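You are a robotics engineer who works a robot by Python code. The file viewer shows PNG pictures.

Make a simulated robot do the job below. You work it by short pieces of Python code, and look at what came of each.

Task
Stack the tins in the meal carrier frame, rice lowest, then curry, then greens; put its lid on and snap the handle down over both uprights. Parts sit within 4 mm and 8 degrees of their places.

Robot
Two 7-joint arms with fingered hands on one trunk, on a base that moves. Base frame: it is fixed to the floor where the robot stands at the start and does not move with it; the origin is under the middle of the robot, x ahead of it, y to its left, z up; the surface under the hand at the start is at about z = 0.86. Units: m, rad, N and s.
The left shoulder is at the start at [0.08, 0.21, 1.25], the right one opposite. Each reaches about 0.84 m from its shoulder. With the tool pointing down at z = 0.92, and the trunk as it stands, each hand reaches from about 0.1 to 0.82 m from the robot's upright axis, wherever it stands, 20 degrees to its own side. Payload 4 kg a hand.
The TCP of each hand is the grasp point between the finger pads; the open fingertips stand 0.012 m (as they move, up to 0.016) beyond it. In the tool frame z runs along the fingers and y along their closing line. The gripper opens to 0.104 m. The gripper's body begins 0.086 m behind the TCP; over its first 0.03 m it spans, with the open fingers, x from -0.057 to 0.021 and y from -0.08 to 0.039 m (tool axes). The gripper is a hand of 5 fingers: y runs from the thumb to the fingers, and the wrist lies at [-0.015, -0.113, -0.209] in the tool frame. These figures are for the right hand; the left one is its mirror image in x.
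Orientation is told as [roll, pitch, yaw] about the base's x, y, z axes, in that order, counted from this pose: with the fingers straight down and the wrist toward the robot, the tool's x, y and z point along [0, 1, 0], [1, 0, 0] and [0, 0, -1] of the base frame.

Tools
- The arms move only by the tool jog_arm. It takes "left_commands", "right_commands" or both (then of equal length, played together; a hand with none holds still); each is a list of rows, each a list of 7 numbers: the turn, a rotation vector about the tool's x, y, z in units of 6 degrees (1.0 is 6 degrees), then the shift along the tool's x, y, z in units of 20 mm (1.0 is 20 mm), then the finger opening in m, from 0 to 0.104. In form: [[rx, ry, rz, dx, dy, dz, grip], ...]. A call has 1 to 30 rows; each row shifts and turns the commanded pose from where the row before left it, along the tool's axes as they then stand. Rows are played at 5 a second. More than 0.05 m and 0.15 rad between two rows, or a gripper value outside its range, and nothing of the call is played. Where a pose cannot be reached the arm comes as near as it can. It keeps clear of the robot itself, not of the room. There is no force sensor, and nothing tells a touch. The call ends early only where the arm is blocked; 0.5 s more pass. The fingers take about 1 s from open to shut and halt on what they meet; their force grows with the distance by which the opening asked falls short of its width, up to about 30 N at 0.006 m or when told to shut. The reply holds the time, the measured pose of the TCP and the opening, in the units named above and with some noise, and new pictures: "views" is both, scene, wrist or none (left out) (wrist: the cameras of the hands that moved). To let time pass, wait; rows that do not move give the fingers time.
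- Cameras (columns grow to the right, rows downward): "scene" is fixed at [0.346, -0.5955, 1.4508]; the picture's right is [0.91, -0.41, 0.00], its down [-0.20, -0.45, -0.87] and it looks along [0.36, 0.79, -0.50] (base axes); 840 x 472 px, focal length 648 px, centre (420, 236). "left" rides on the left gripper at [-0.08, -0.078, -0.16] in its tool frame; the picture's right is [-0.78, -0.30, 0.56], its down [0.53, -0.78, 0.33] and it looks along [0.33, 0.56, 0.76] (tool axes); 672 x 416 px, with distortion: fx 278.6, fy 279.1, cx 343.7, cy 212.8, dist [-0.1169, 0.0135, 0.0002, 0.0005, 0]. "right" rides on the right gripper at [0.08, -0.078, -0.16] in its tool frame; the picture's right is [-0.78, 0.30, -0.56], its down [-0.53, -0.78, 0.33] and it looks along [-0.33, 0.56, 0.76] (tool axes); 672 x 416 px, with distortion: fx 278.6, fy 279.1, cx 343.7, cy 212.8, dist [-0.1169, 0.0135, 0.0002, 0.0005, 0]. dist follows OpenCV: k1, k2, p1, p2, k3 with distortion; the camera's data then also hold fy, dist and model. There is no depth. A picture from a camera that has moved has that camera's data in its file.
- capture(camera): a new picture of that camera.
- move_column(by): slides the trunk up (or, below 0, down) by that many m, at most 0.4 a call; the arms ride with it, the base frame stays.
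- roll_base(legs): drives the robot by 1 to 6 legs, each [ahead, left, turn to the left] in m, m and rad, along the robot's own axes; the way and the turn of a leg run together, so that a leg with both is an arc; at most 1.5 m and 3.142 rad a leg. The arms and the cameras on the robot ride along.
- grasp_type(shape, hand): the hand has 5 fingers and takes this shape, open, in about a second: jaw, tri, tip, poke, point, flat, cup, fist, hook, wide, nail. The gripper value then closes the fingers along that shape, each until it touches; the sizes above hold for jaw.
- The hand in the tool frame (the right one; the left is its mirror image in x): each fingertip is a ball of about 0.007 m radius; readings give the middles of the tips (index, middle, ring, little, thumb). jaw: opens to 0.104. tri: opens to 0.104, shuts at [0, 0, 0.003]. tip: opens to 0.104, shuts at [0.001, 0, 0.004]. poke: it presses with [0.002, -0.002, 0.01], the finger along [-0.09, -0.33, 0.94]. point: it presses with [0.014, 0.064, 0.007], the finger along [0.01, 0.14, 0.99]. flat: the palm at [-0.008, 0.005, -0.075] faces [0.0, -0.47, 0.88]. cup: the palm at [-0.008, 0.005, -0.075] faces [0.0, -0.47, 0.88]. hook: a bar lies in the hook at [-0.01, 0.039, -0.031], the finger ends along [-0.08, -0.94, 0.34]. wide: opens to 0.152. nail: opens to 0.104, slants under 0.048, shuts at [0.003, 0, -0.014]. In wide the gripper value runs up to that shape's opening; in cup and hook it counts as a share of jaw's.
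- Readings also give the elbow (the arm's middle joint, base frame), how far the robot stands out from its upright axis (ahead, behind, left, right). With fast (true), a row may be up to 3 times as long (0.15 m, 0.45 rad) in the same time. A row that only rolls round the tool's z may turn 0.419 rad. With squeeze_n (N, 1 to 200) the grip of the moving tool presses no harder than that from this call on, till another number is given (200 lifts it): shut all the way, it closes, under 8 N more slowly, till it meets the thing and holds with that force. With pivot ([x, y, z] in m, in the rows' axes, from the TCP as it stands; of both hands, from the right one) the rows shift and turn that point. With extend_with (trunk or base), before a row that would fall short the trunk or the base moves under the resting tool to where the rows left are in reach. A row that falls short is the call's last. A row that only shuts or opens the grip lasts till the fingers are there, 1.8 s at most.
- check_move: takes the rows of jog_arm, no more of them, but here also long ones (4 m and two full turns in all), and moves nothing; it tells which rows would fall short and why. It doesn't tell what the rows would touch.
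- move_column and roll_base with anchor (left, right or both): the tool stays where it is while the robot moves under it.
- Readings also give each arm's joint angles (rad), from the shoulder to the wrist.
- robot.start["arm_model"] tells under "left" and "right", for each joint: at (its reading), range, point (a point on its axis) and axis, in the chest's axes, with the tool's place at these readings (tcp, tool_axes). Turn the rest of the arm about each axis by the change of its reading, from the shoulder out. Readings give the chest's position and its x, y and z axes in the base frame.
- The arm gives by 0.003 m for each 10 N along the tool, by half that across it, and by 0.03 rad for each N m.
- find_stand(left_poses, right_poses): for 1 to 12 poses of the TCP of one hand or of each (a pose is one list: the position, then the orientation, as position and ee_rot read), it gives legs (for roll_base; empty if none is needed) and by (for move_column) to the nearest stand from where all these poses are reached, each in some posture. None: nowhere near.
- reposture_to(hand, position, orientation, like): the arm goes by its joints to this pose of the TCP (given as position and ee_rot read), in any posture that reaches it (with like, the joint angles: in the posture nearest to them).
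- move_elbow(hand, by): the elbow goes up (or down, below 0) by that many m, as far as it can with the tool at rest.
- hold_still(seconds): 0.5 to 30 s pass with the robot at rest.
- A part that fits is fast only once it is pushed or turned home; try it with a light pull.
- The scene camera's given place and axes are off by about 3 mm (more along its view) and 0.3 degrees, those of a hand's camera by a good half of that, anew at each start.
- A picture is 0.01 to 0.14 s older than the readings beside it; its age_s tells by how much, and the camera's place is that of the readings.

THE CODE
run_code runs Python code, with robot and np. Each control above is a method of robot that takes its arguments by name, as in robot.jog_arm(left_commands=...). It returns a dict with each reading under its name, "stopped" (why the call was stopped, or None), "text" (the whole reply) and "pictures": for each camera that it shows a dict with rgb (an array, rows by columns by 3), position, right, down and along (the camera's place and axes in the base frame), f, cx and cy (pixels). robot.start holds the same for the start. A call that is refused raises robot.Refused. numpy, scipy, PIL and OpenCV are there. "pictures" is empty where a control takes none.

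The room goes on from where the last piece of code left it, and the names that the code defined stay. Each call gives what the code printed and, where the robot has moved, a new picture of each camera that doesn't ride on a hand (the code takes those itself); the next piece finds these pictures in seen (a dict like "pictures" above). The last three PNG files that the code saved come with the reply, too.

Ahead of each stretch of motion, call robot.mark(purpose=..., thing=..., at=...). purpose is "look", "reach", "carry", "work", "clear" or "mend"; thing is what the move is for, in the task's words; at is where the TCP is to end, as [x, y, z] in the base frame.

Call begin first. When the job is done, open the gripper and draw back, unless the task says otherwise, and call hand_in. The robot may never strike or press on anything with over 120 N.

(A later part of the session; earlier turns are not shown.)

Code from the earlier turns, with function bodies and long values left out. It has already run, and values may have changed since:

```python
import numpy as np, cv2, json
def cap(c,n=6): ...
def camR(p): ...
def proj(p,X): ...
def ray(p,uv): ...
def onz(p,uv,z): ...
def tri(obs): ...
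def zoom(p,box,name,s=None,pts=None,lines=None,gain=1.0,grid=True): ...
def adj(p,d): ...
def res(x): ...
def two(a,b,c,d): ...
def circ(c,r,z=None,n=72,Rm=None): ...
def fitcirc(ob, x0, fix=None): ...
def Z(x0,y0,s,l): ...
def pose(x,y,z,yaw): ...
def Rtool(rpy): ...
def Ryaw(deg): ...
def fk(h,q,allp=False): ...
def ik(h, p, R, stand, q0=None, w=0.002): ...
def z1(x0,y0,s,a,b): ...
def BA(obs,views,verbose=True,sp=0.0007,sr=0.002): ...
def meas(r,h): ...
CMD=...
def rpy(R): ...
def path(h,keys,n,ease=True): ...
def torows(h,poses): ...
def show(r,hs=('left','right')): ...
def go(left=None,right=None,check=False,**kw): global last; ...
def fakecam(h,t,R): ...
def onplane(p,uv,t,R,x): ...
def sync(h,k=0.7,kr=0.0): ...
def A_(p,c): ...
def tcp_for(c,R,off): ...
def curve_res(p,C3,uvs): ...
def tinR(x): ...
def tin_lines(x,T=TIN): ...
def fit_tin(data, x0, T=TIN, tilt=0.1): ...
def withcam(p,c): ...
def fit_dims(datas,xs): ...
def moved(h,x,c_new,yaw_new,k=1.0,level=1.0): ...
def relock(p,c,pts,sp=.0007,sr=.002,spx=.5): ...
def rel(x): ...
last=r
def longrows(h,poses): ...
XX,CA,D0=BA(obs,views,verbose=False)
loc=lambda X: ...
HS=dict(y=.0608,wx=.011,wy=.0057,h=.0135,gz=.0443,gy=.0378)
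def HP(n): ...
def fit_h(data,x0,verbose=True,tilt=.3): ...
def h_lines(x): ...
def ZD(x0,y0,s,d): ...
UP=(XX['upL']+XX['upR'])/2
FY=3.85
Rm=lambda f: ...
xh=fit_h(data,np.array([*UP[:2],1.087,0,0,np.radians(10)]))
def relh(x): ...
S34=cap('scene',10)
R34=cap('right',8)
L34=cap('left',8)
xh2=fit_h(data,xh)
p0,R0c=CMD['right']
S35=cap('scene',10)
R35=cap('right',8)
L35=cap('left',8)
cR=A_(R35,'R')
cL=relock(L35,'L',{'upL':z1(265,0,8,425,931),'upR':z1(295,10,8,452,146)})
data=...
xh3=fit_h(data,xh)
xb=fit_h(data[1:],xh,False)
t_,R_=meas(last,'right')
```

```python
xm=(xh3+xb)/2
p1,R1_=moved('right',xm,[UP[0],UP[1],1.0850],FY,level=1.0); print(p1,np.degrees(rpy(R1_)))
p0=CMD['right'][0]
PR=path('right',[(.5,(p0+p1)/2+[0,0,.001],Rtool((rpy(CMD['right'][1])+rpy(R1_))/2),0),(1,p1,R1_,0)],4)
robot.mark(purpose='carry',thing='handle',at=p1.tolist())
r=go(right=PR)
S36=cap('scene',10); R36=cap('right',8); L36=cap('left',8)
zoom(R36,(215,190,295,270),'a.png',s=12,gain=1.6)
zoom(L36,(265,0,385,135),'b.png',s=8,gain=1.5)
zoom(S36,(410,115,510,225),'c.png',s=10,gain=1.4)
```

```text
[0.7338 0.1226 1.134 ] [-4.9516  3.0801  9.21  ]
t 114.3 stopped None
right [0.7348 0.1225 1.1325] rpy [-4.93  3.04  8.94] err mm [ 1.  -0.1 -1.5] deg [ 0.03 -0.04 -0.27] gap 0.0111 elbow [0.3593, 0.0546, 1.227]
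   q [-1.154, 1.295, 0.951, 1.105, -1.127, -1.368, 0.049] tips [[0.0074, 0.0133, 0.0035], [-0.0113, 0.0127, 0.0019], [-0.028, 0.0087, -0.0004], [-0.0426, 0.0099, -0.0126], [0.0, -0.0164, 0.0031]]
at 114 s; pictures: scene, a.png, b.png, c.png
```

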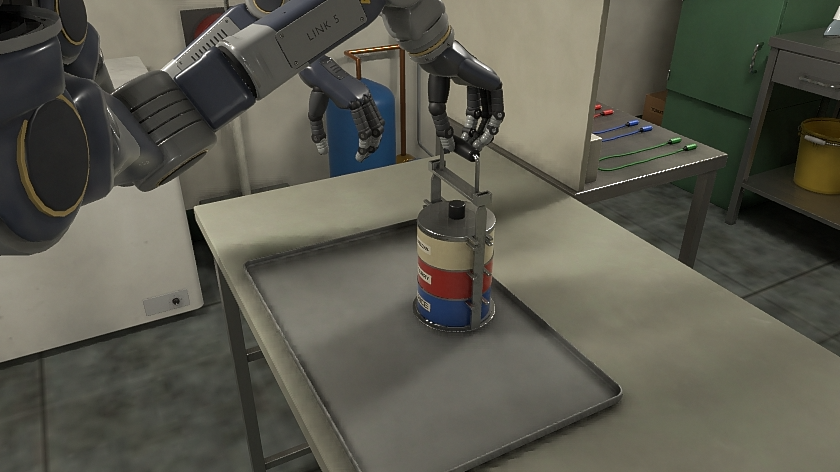

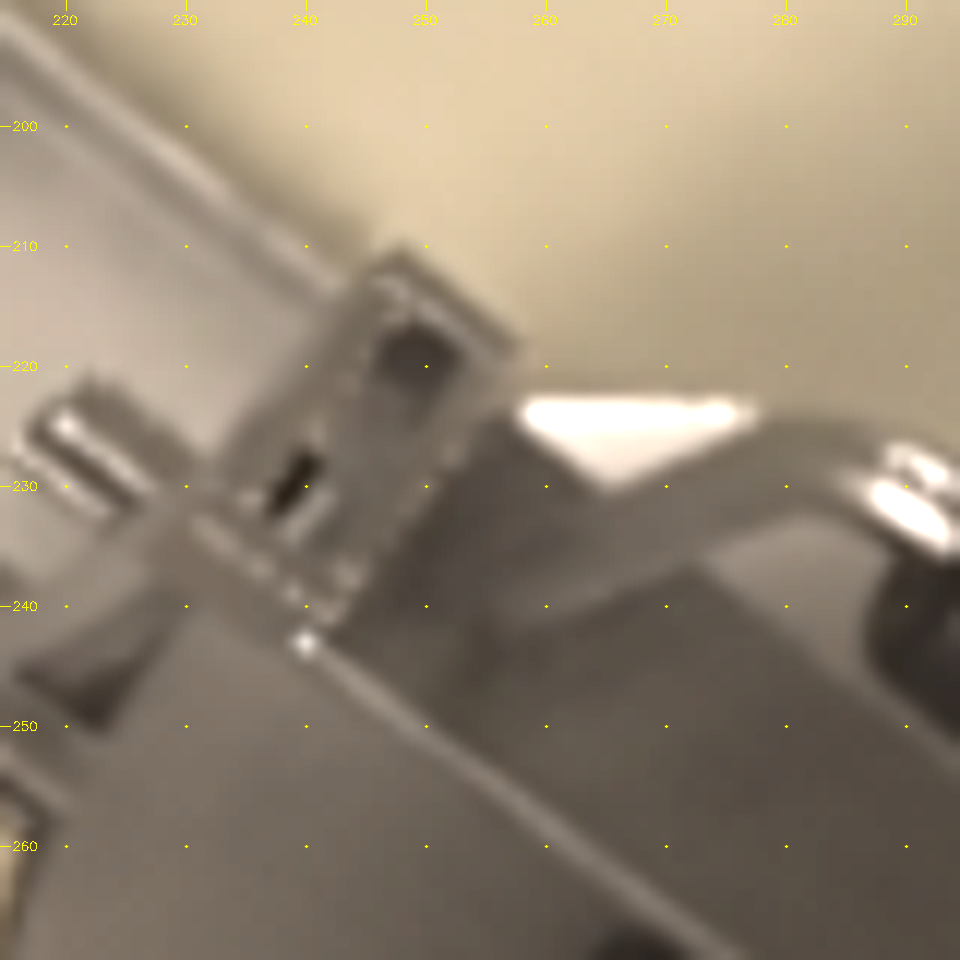

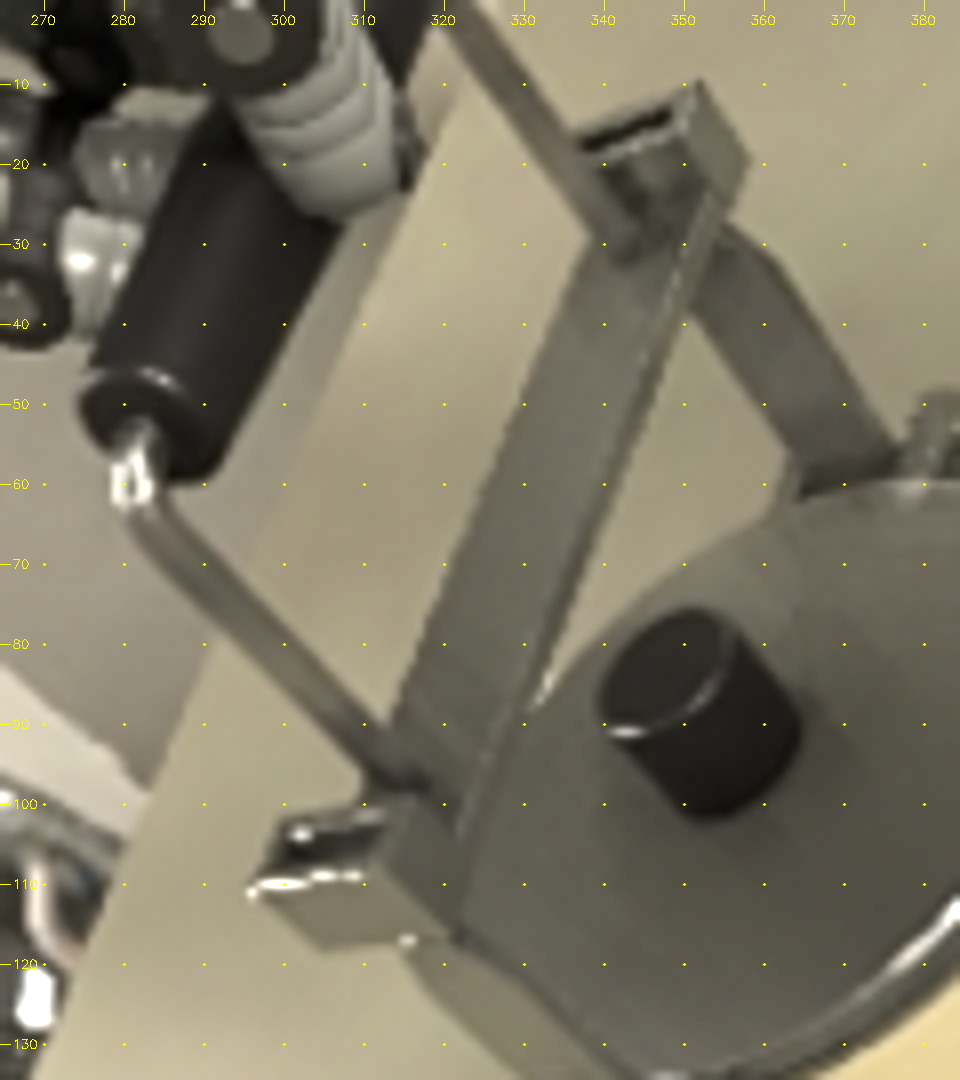

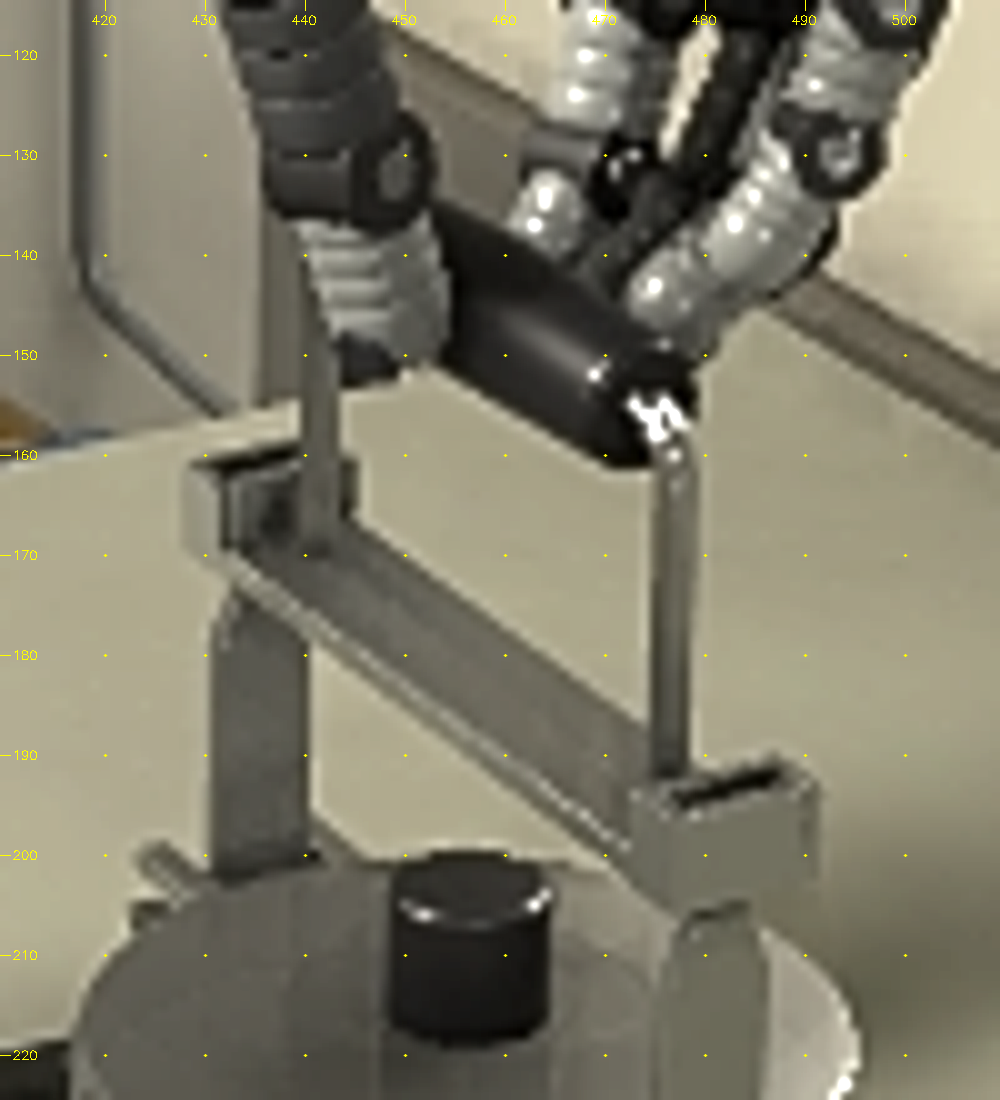

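```python
cR=A_(R36,'R')
data=[(cR,ZD(215,190,12,{'L+o0':(402,245),'L+i0':(525,348),'L-o0':(205,500),'L-i0':(335,618),'Lc':(365,428)}),.4),
(CA['S'],ZD(410,115,10,{'R-o0':(668,822),'R+o0':(822,785),'Rc':(728,783),'R-i0':(632,790),'R-o1':(665,915),'R+o1':(817,878),'Rg':(652,405),'L-o0':(182,462),'L-o1':(183,548),'Lc':(255,457),'L-i0':(222,488),'L+i0':(360,465)}),1),
(cL,ZD(265,0,8,{'L+o0':(248,893),'L-o0':(378,875),'L+o1':(325,953),'L-o1':(452,935),'Lc':(330,843),'Lg':(137,425),'R-o0':(702,77),'R-o1':(753,160),'Rc':(626,130)}),1)]
xh4=fit_h(data,xh); relh(xh4); xb=fit_h(data[1:],xh,False); relh(xb)
# the same from the commanded move and the last fit
print('up px R',proj(cR,[XX['upL']]))
zoom(withcam(R36,cR),(215,190,295,270),'a.png',s=12,gain=1.6,lines=h_lines(xh4),pts=[XX['upL'],XX['upR']],grid=False)
zoom(withcam(L36,cL),(265,0,385,135),'b.png',s=8,gain=1.5,lines=h_lines(xh4),pts=[XX['upL'],XX['upR']],grid=False)
zoom(withcam(S36,CA['S']),(410,115,510,225),'c.png',s=10,gain=1.4,lines=h_lines(xh4),pts=[XX['upL'],XX['upR']],grid=False)
```

```text
handle [0.733  0.1216 1.0846] tilt/yaw [ 0.2  -0.13  3.49] rms 0.52
   {'L+o0': [-2.3, -1.3], 'L+i0': [-1.1, -0.5], 'L-o0': [-3.1, -0.7], 'L-i0': [-1.6, -1.0], 'Lc': [-1.6, -1.1]}
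   {'R-o0': [1.2, -0.0], 'R+o0': [0.2, 0.2], 'Rc': [0.0, 0.4], 'R-i0': [0.0, -0.3], 'R-o1': [0.9, 0.4], 'R+o1': [0.1, 0.6], 'Rg': [-0.3, 0.2], 'L-o0': [0.1, -0.5], 'L-o1': [-0.1, -0.2], 'Lc': [1.5, -0.0], 'L-i0': [-0.0, -0.3], 'L+i0': [-0.4, -0.8]}
   {'L+o0': [0.5, -0.2], 'L-o0': [-0.1, -0.7], 'L+o1': [0.0, 0.4], 'L-o1': [-0.3, 0.5], 'Lc': [-0.2, -0.2], 'Lg': [0.7, 0.8], 'R-o0': [0.1, -0.6], 'R-o1': [0.3, -0.7], 'Rc': [0.2, -0.6]}
upL rel. to slot (bottom), mm [-0.4 -0.1 -4.6]   upR rel. to slot (bottom), mm [ 0.4  0.3 -3.8]   
handle [0.733  0.1219 1.0846] tilt/yaw [ 0.23 -0.14  3.57] rms 0.47
upL rel. to slot (bottom), mm [-0.3 -0.4 -4.7]   upR rel. to slot (bottom), mm [ 0.3  0.  -3.7]   
up px R [[235.8453 229.2332]]
at 114 s; pictures: a.png, b.png, c.png
```

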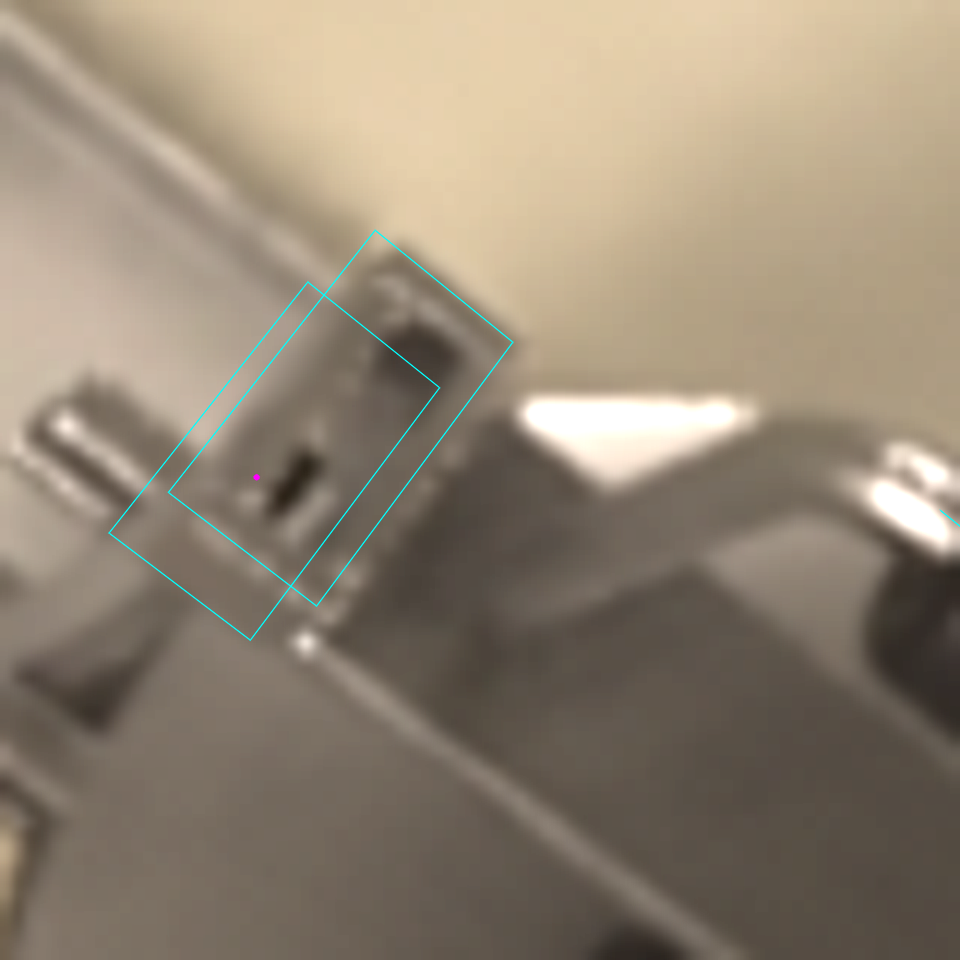

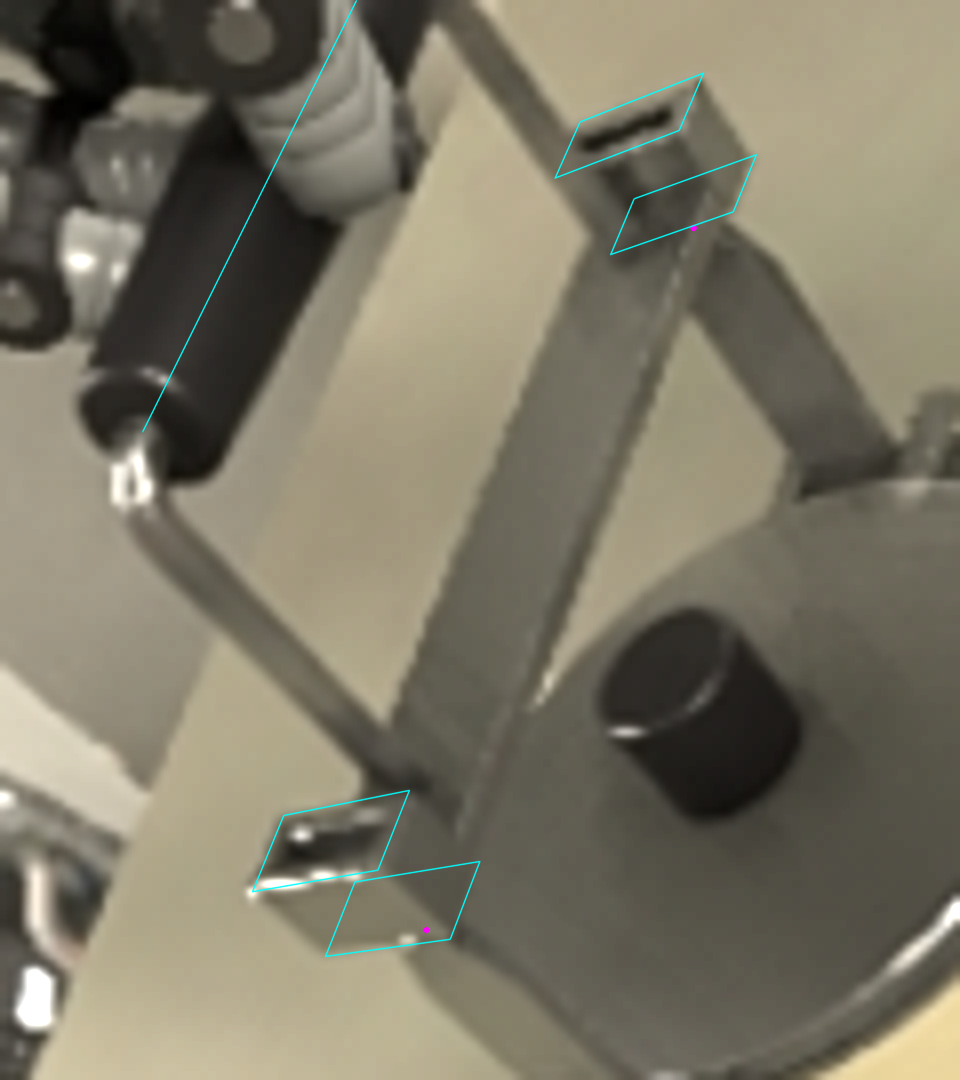

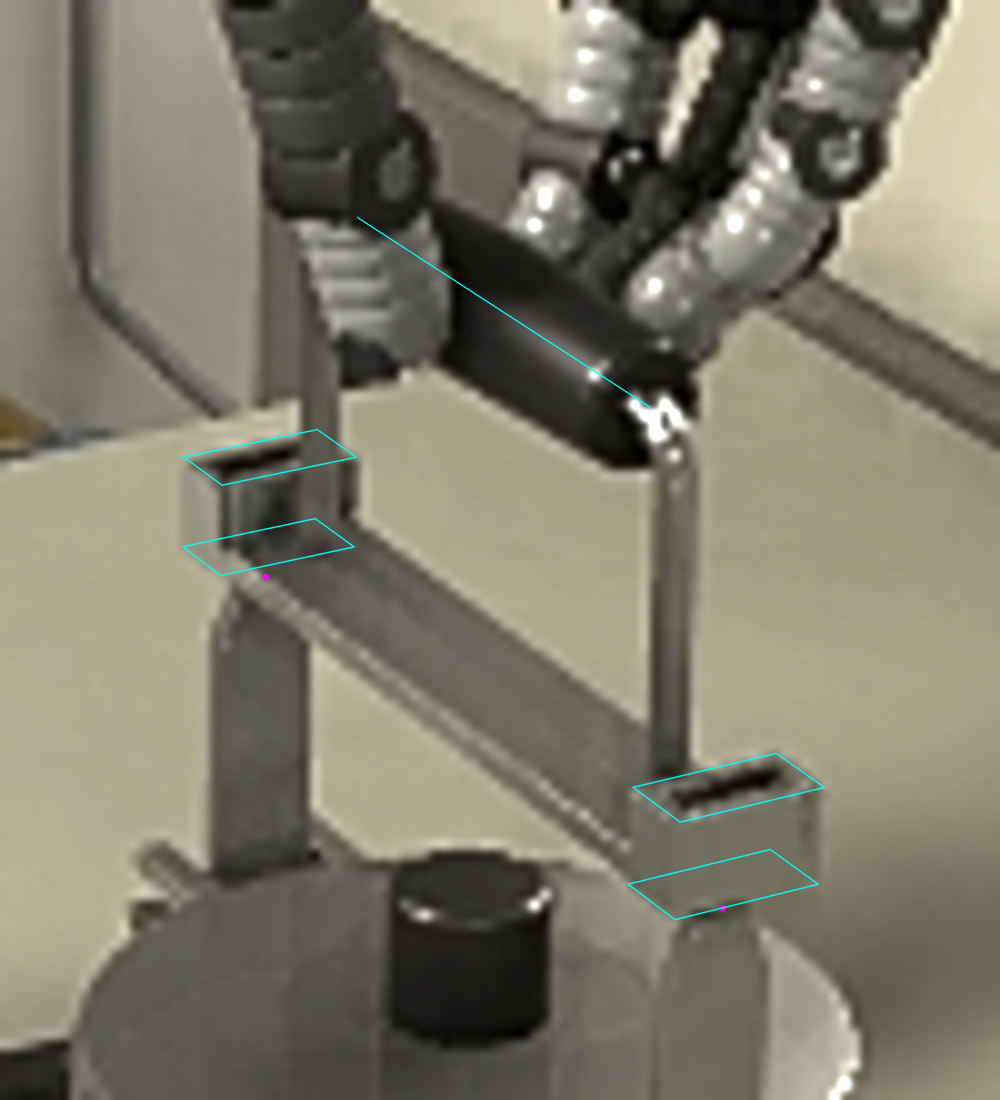

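```python
p0,R0c=CMD['right']; pins=p0.copy()
robot.mark(purpose='carry',thing='handle',at=(p0+[0,0,-.014]).tolist())
r=go(right=[(p0+[0,0,-z],R0c,0.) for z in (.002,.004,.006,.008,.011,.014)])
S37=cap('scene',10); R37=cap('right',6); L37=cap('left',8)
zoom(R37,(210,180,400,350),'a.png',s=5,gain=1.6)
zoom(L37,(275,0,395,145),'b.png',s=8,gain=1.5)
zoom(S37,(410,125,510,235),'c.png',s=10,gain=1.4)
```

```text
t 115.8 stopped None
right [0.7342 0.1239 1.1192] rpy [-4.93  3.09  9.11] err mm [ 0.4  1.3 -0.8] deg [ 0.02  0.02 -0.1 ] gap 0.0111 elbow [0.3571, 0.0526, 1.2205]
   q [-1.159, 1.265, 0.958, 1.107, -1.112, -1.349, 0.058] tips [[0.0074, 0.0133, 0.0035], [-0.0113, 0.0127, 0.0019], [-0.028, 0.0087, -0.0004], [-0.0426, 0.0099, -0.0126], [0.0, -0.0164, 0.0031]]
at 116 s; pictures: scene, a.png, b.png, c.png
```

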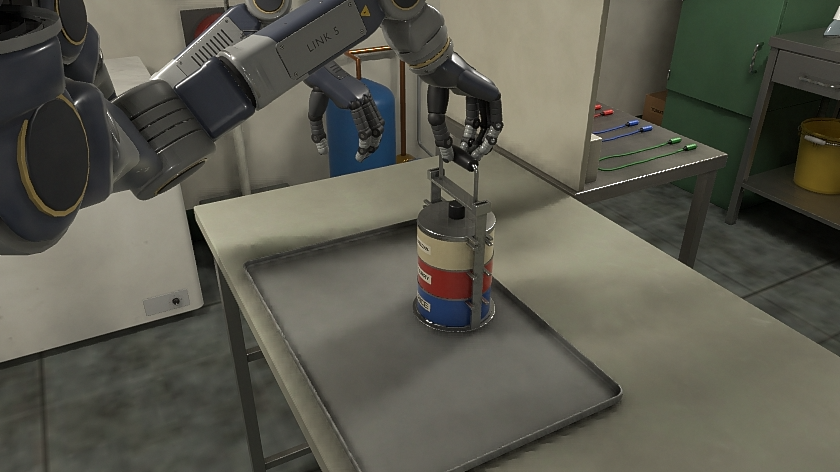

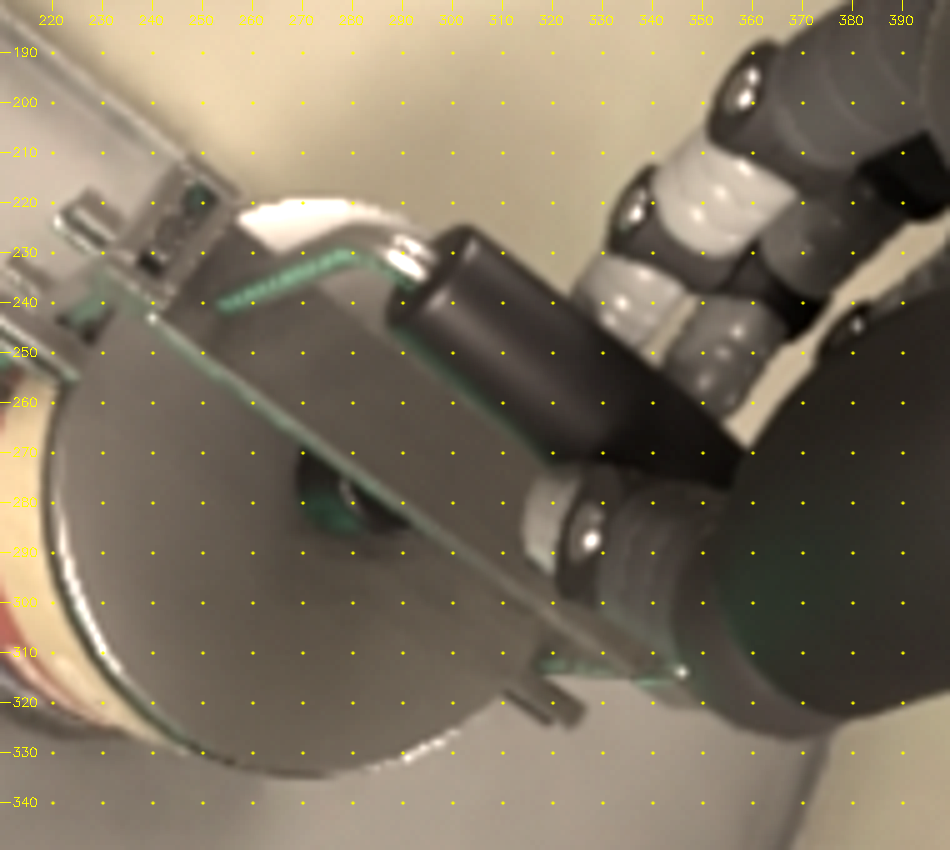

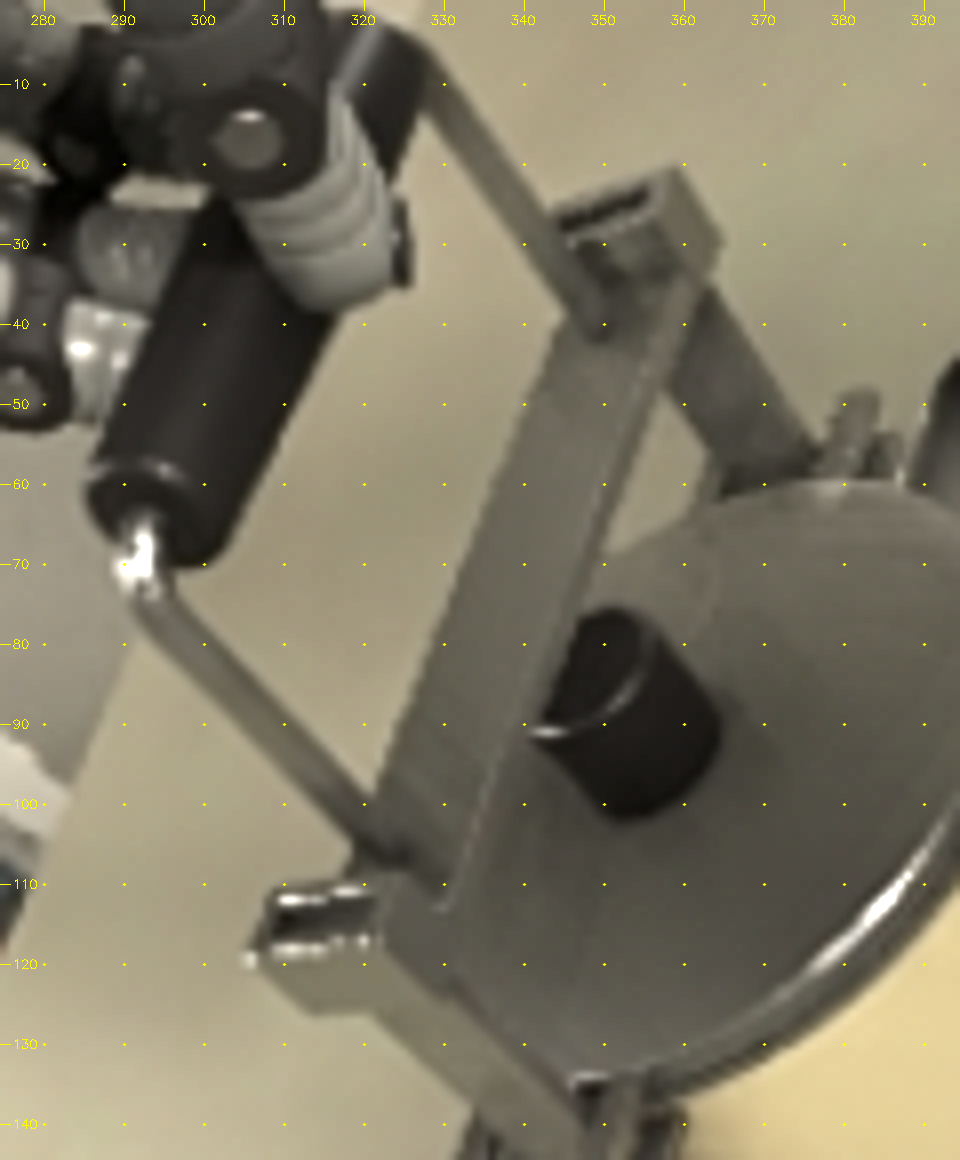

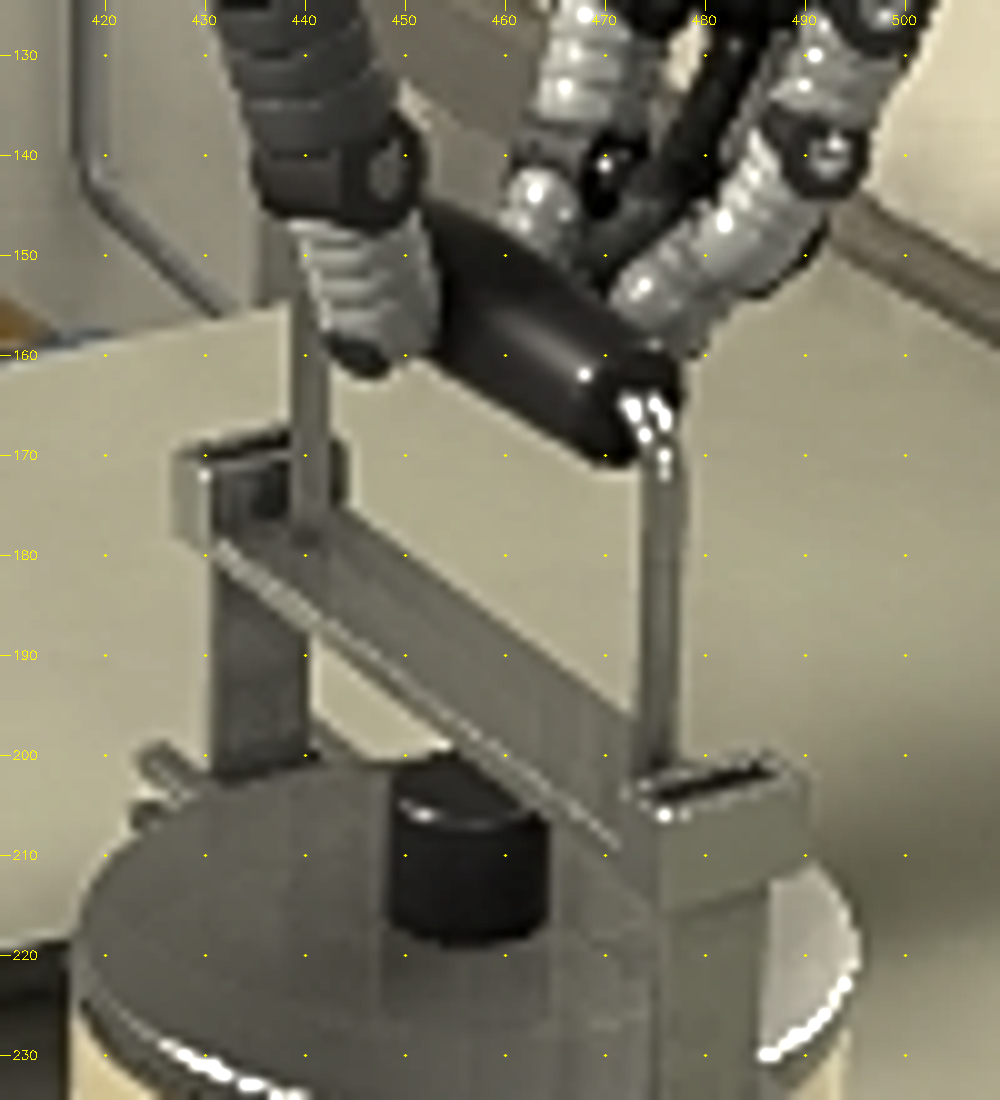

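```python
p0,R0c=CMD['right']
robot.mark(purpose='work',thing='handle',at=(p0+[0,0,-.015]).tolist())
r=go(right=[(p0+[0,0,-z],R0c,0.) for z in (.003,.006,.009,.011,.013,.015)])
S38=cap('scene',10); R38=cap('right',6); L38=cap('left',8)
zoom(R38,(210,180,400,350),'a.png',s=5,gain=1.6)
zoom(L38,(285,5,405,150),'b.png',s=8,gain=1.5)
zoom(S38,(410,135,510,245),'c.png',s=10,gain=1.4)
```

```text
t 117.3 stopped None
right [0.7347 0.1239 1.1071] rpy [-4.87  2.92  9.  ] err mm [0.9 1.3 2.1] deg [ 0.11 -0.14 -0.22] gap 0.0112 elbow [0.3595, 0.0526, 1.2093]
   q [-1.157, 1.241, 0.963, 1.105, -1.098, -1.326, 0.066] tips [[0.0074, 0.0133, 0.0035], [-0.0113, 0.0127, 0.0019], [-0.028, 0.0087, -0.0004], [-0.0426, 0.0099, -0.0126], [0.0, -0.0164, 0.0031]]
at 117 s; pictures: scene, a.png, b.png, c.png
```

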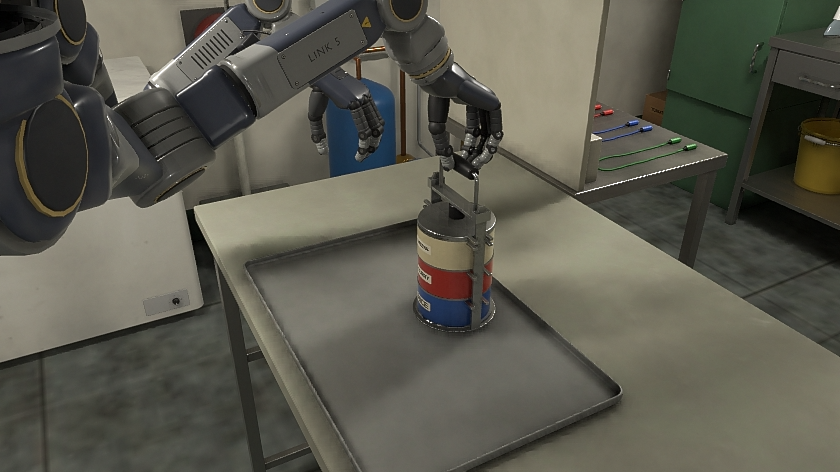

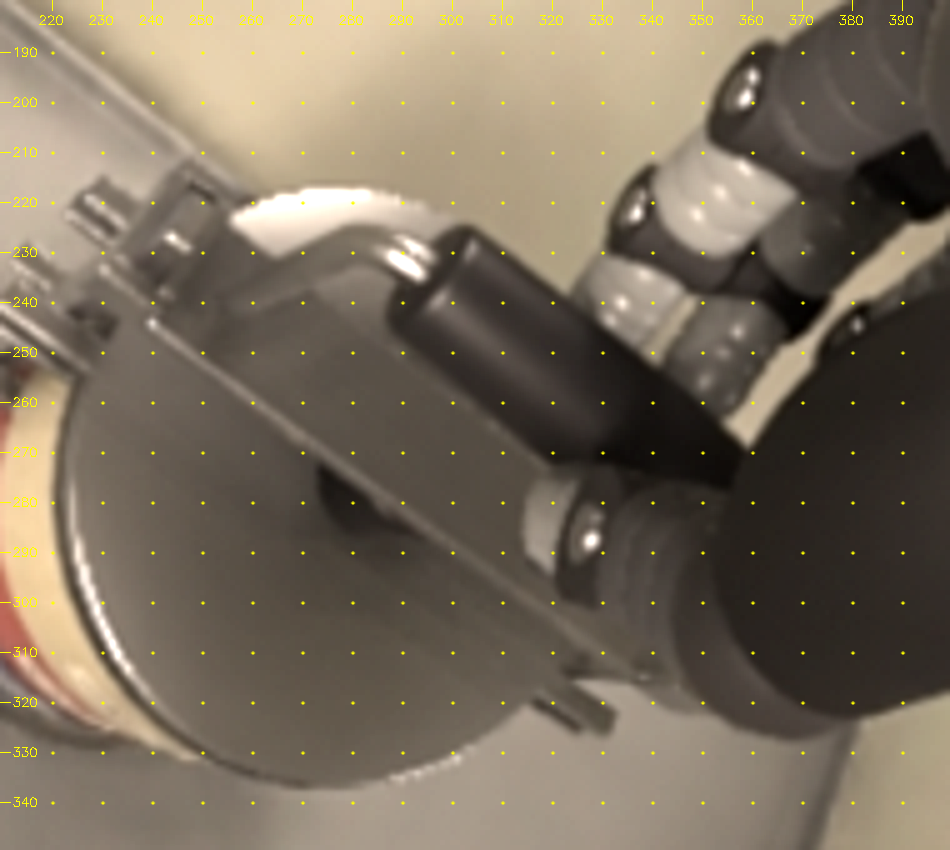

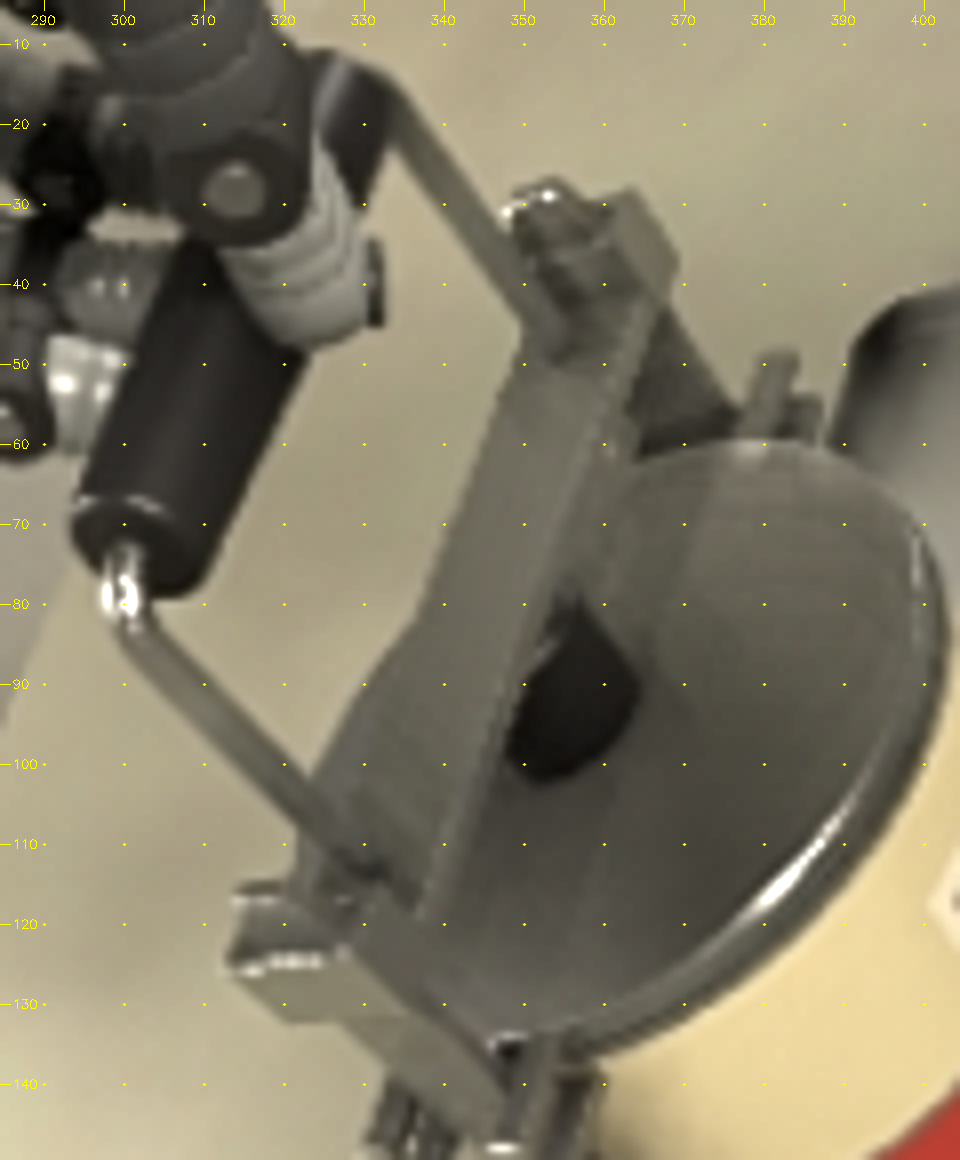

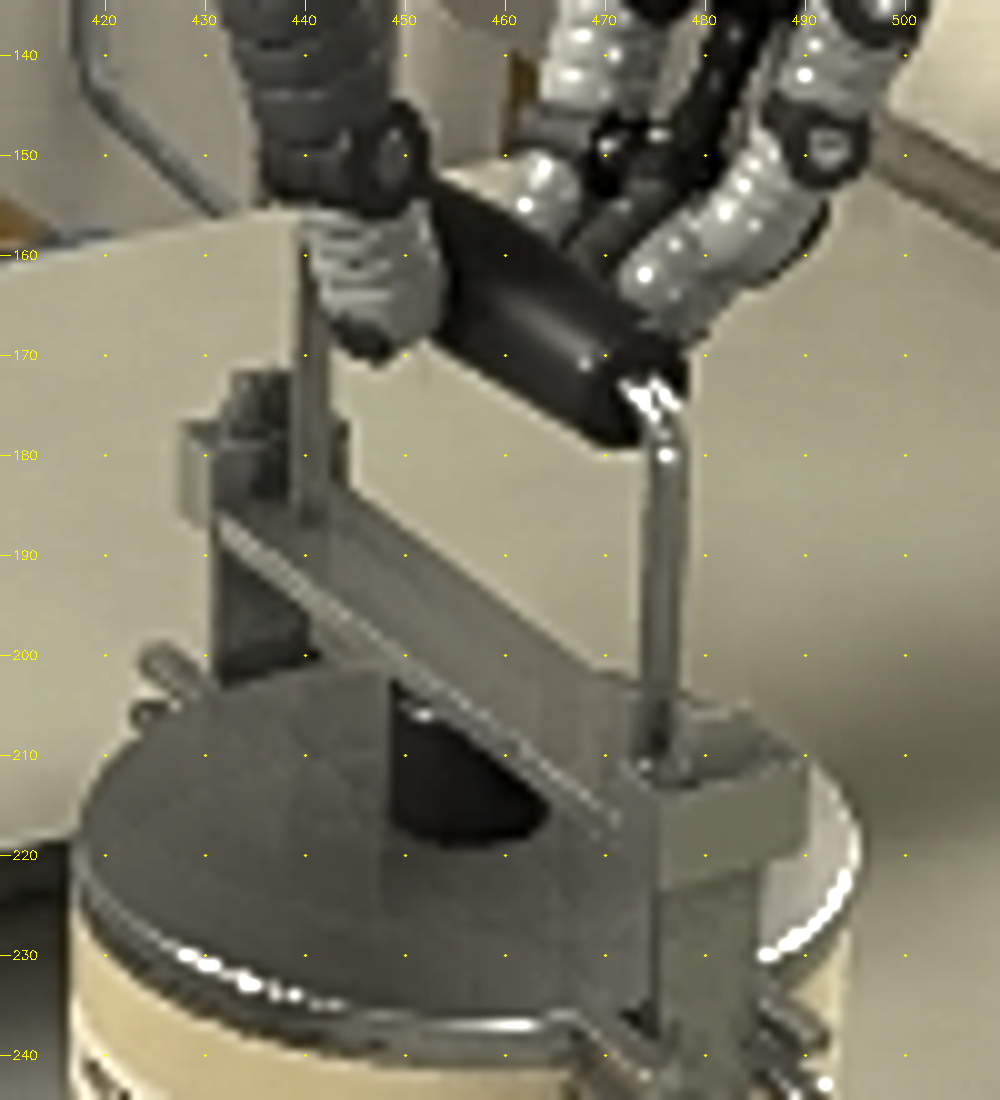

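```python
print('knob top',tri([(CA['S'],z1(380,160,6,463,262)),(cL,z1(295,10,8,430,592))]))
def shift(a,b,box):
    x0,y0,x1,y1=box
    g=lambda p:cv2.resize(cv2.cvtColor(p['rgb'],cv2.COLOR_RGB2GRAY).astype(np.float32),None,fx=8,fy=8,interpolation=cv2.INTER_CUBIC)
    A,B=g(a),g(b); T=A[y0*8:y1*8,x0*8:x1*8]; W=B[max(0,(y0-8))*8:(y1+8)*8,(x0-8)*8:(x1+8)*8]
    m=cv2.matchTemplate(W,T,cv2.TM_CCOEFF_NORMED); _,v,_,l=cv2.minMaxLoc(m); return np.array([l[0]/8-8,l[1]/8-(y0-max(0,y0-8))]),round(v,2)
print('px per mm down',proj(CA['S'],[.737,.061,1.05])-proj(CA['S'],[.737,.061,1.051]),proj(cL,[.729,.16,1.1])-proj(cL,[.729,.16,1.101]))
p0,R0c=CMD['right']
robot.mark(purpose='work',thing='handle',at=(p0+[0,0,-.006]).tolist())
r=go(right=[(p0+[0,0,-z],R0c,0.) for z in (.002,.004,.006)])
S39=cap('scene',10); R39=cap('right',6); L39=cap('left',8)
print('scene: grip end',shift(S38,S39,(466,168,481,184)),'socket R',shift(S38,S39,(484,213,493,224)),'socket L',shift(S38,S39,(425,174,431,189)),'lid',shift(S38,S39,(420,225,460,243)))
print('left: grip end',shift(L38,L39,(291,66,312,86)),'socket R',shift(L38,L39,(362,27,372,42)),'socket L',shift(L38,L39,(310,122,325,135)))
zoom(R39,(210,180,400,350),'a.png',s=5,gain=1.6)
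zoom(L39,(285,5,405,150),'b.png',s=8,gain=1.5)
zoom(S39,(410,135,510,245),'c.png',s=10,gain=1.4)
```

```text
knob top (array([0.7322, 0.1221, 1.0425]), [array([-0.2,  0.2]), array([-0.3, -0.1])])
px per mm down [[-0.0392  0.6715]] [[0.6825 0.7036]]
t 118.1 stopped None
right [0.7347 0.1244 1.1066] rpy [-4.76  2.58  9.05] err mm [0.9 1.8 7.6] deg [ 0.27 -0.46 -0.17] gap 0.0113 elbow [0.3541, 0.0545, 1.2131]
   q [-1.157, 1.236, 0.962, 1.103, -1.094, -1.319, 0.068] tips [[0.0059, 0.0133, 0.0038], [-0.0113, 0.0127, 0.0019], [-0.0282, 0.0087, -0.0012], [-0.0426, 0.0099, -0.0126], [0.0, -0.0164, 0.0031]]
scene: grip end (array([0., 0.]), 0.99) socket R (array([0., 0.]), 1.0) socket L (array([0., 0.]), 0.99) lid (array([0., 0.]), 0.99)
left: grip end (array([-0.25 ,  0.625]), 0.97) socket R (array([-0.25,  0.5 ]), 1.0) socket L (array([0.125, 0.125]), 0.88)
at 118 s; pictures: scene, a.png, b.png, c.png
```

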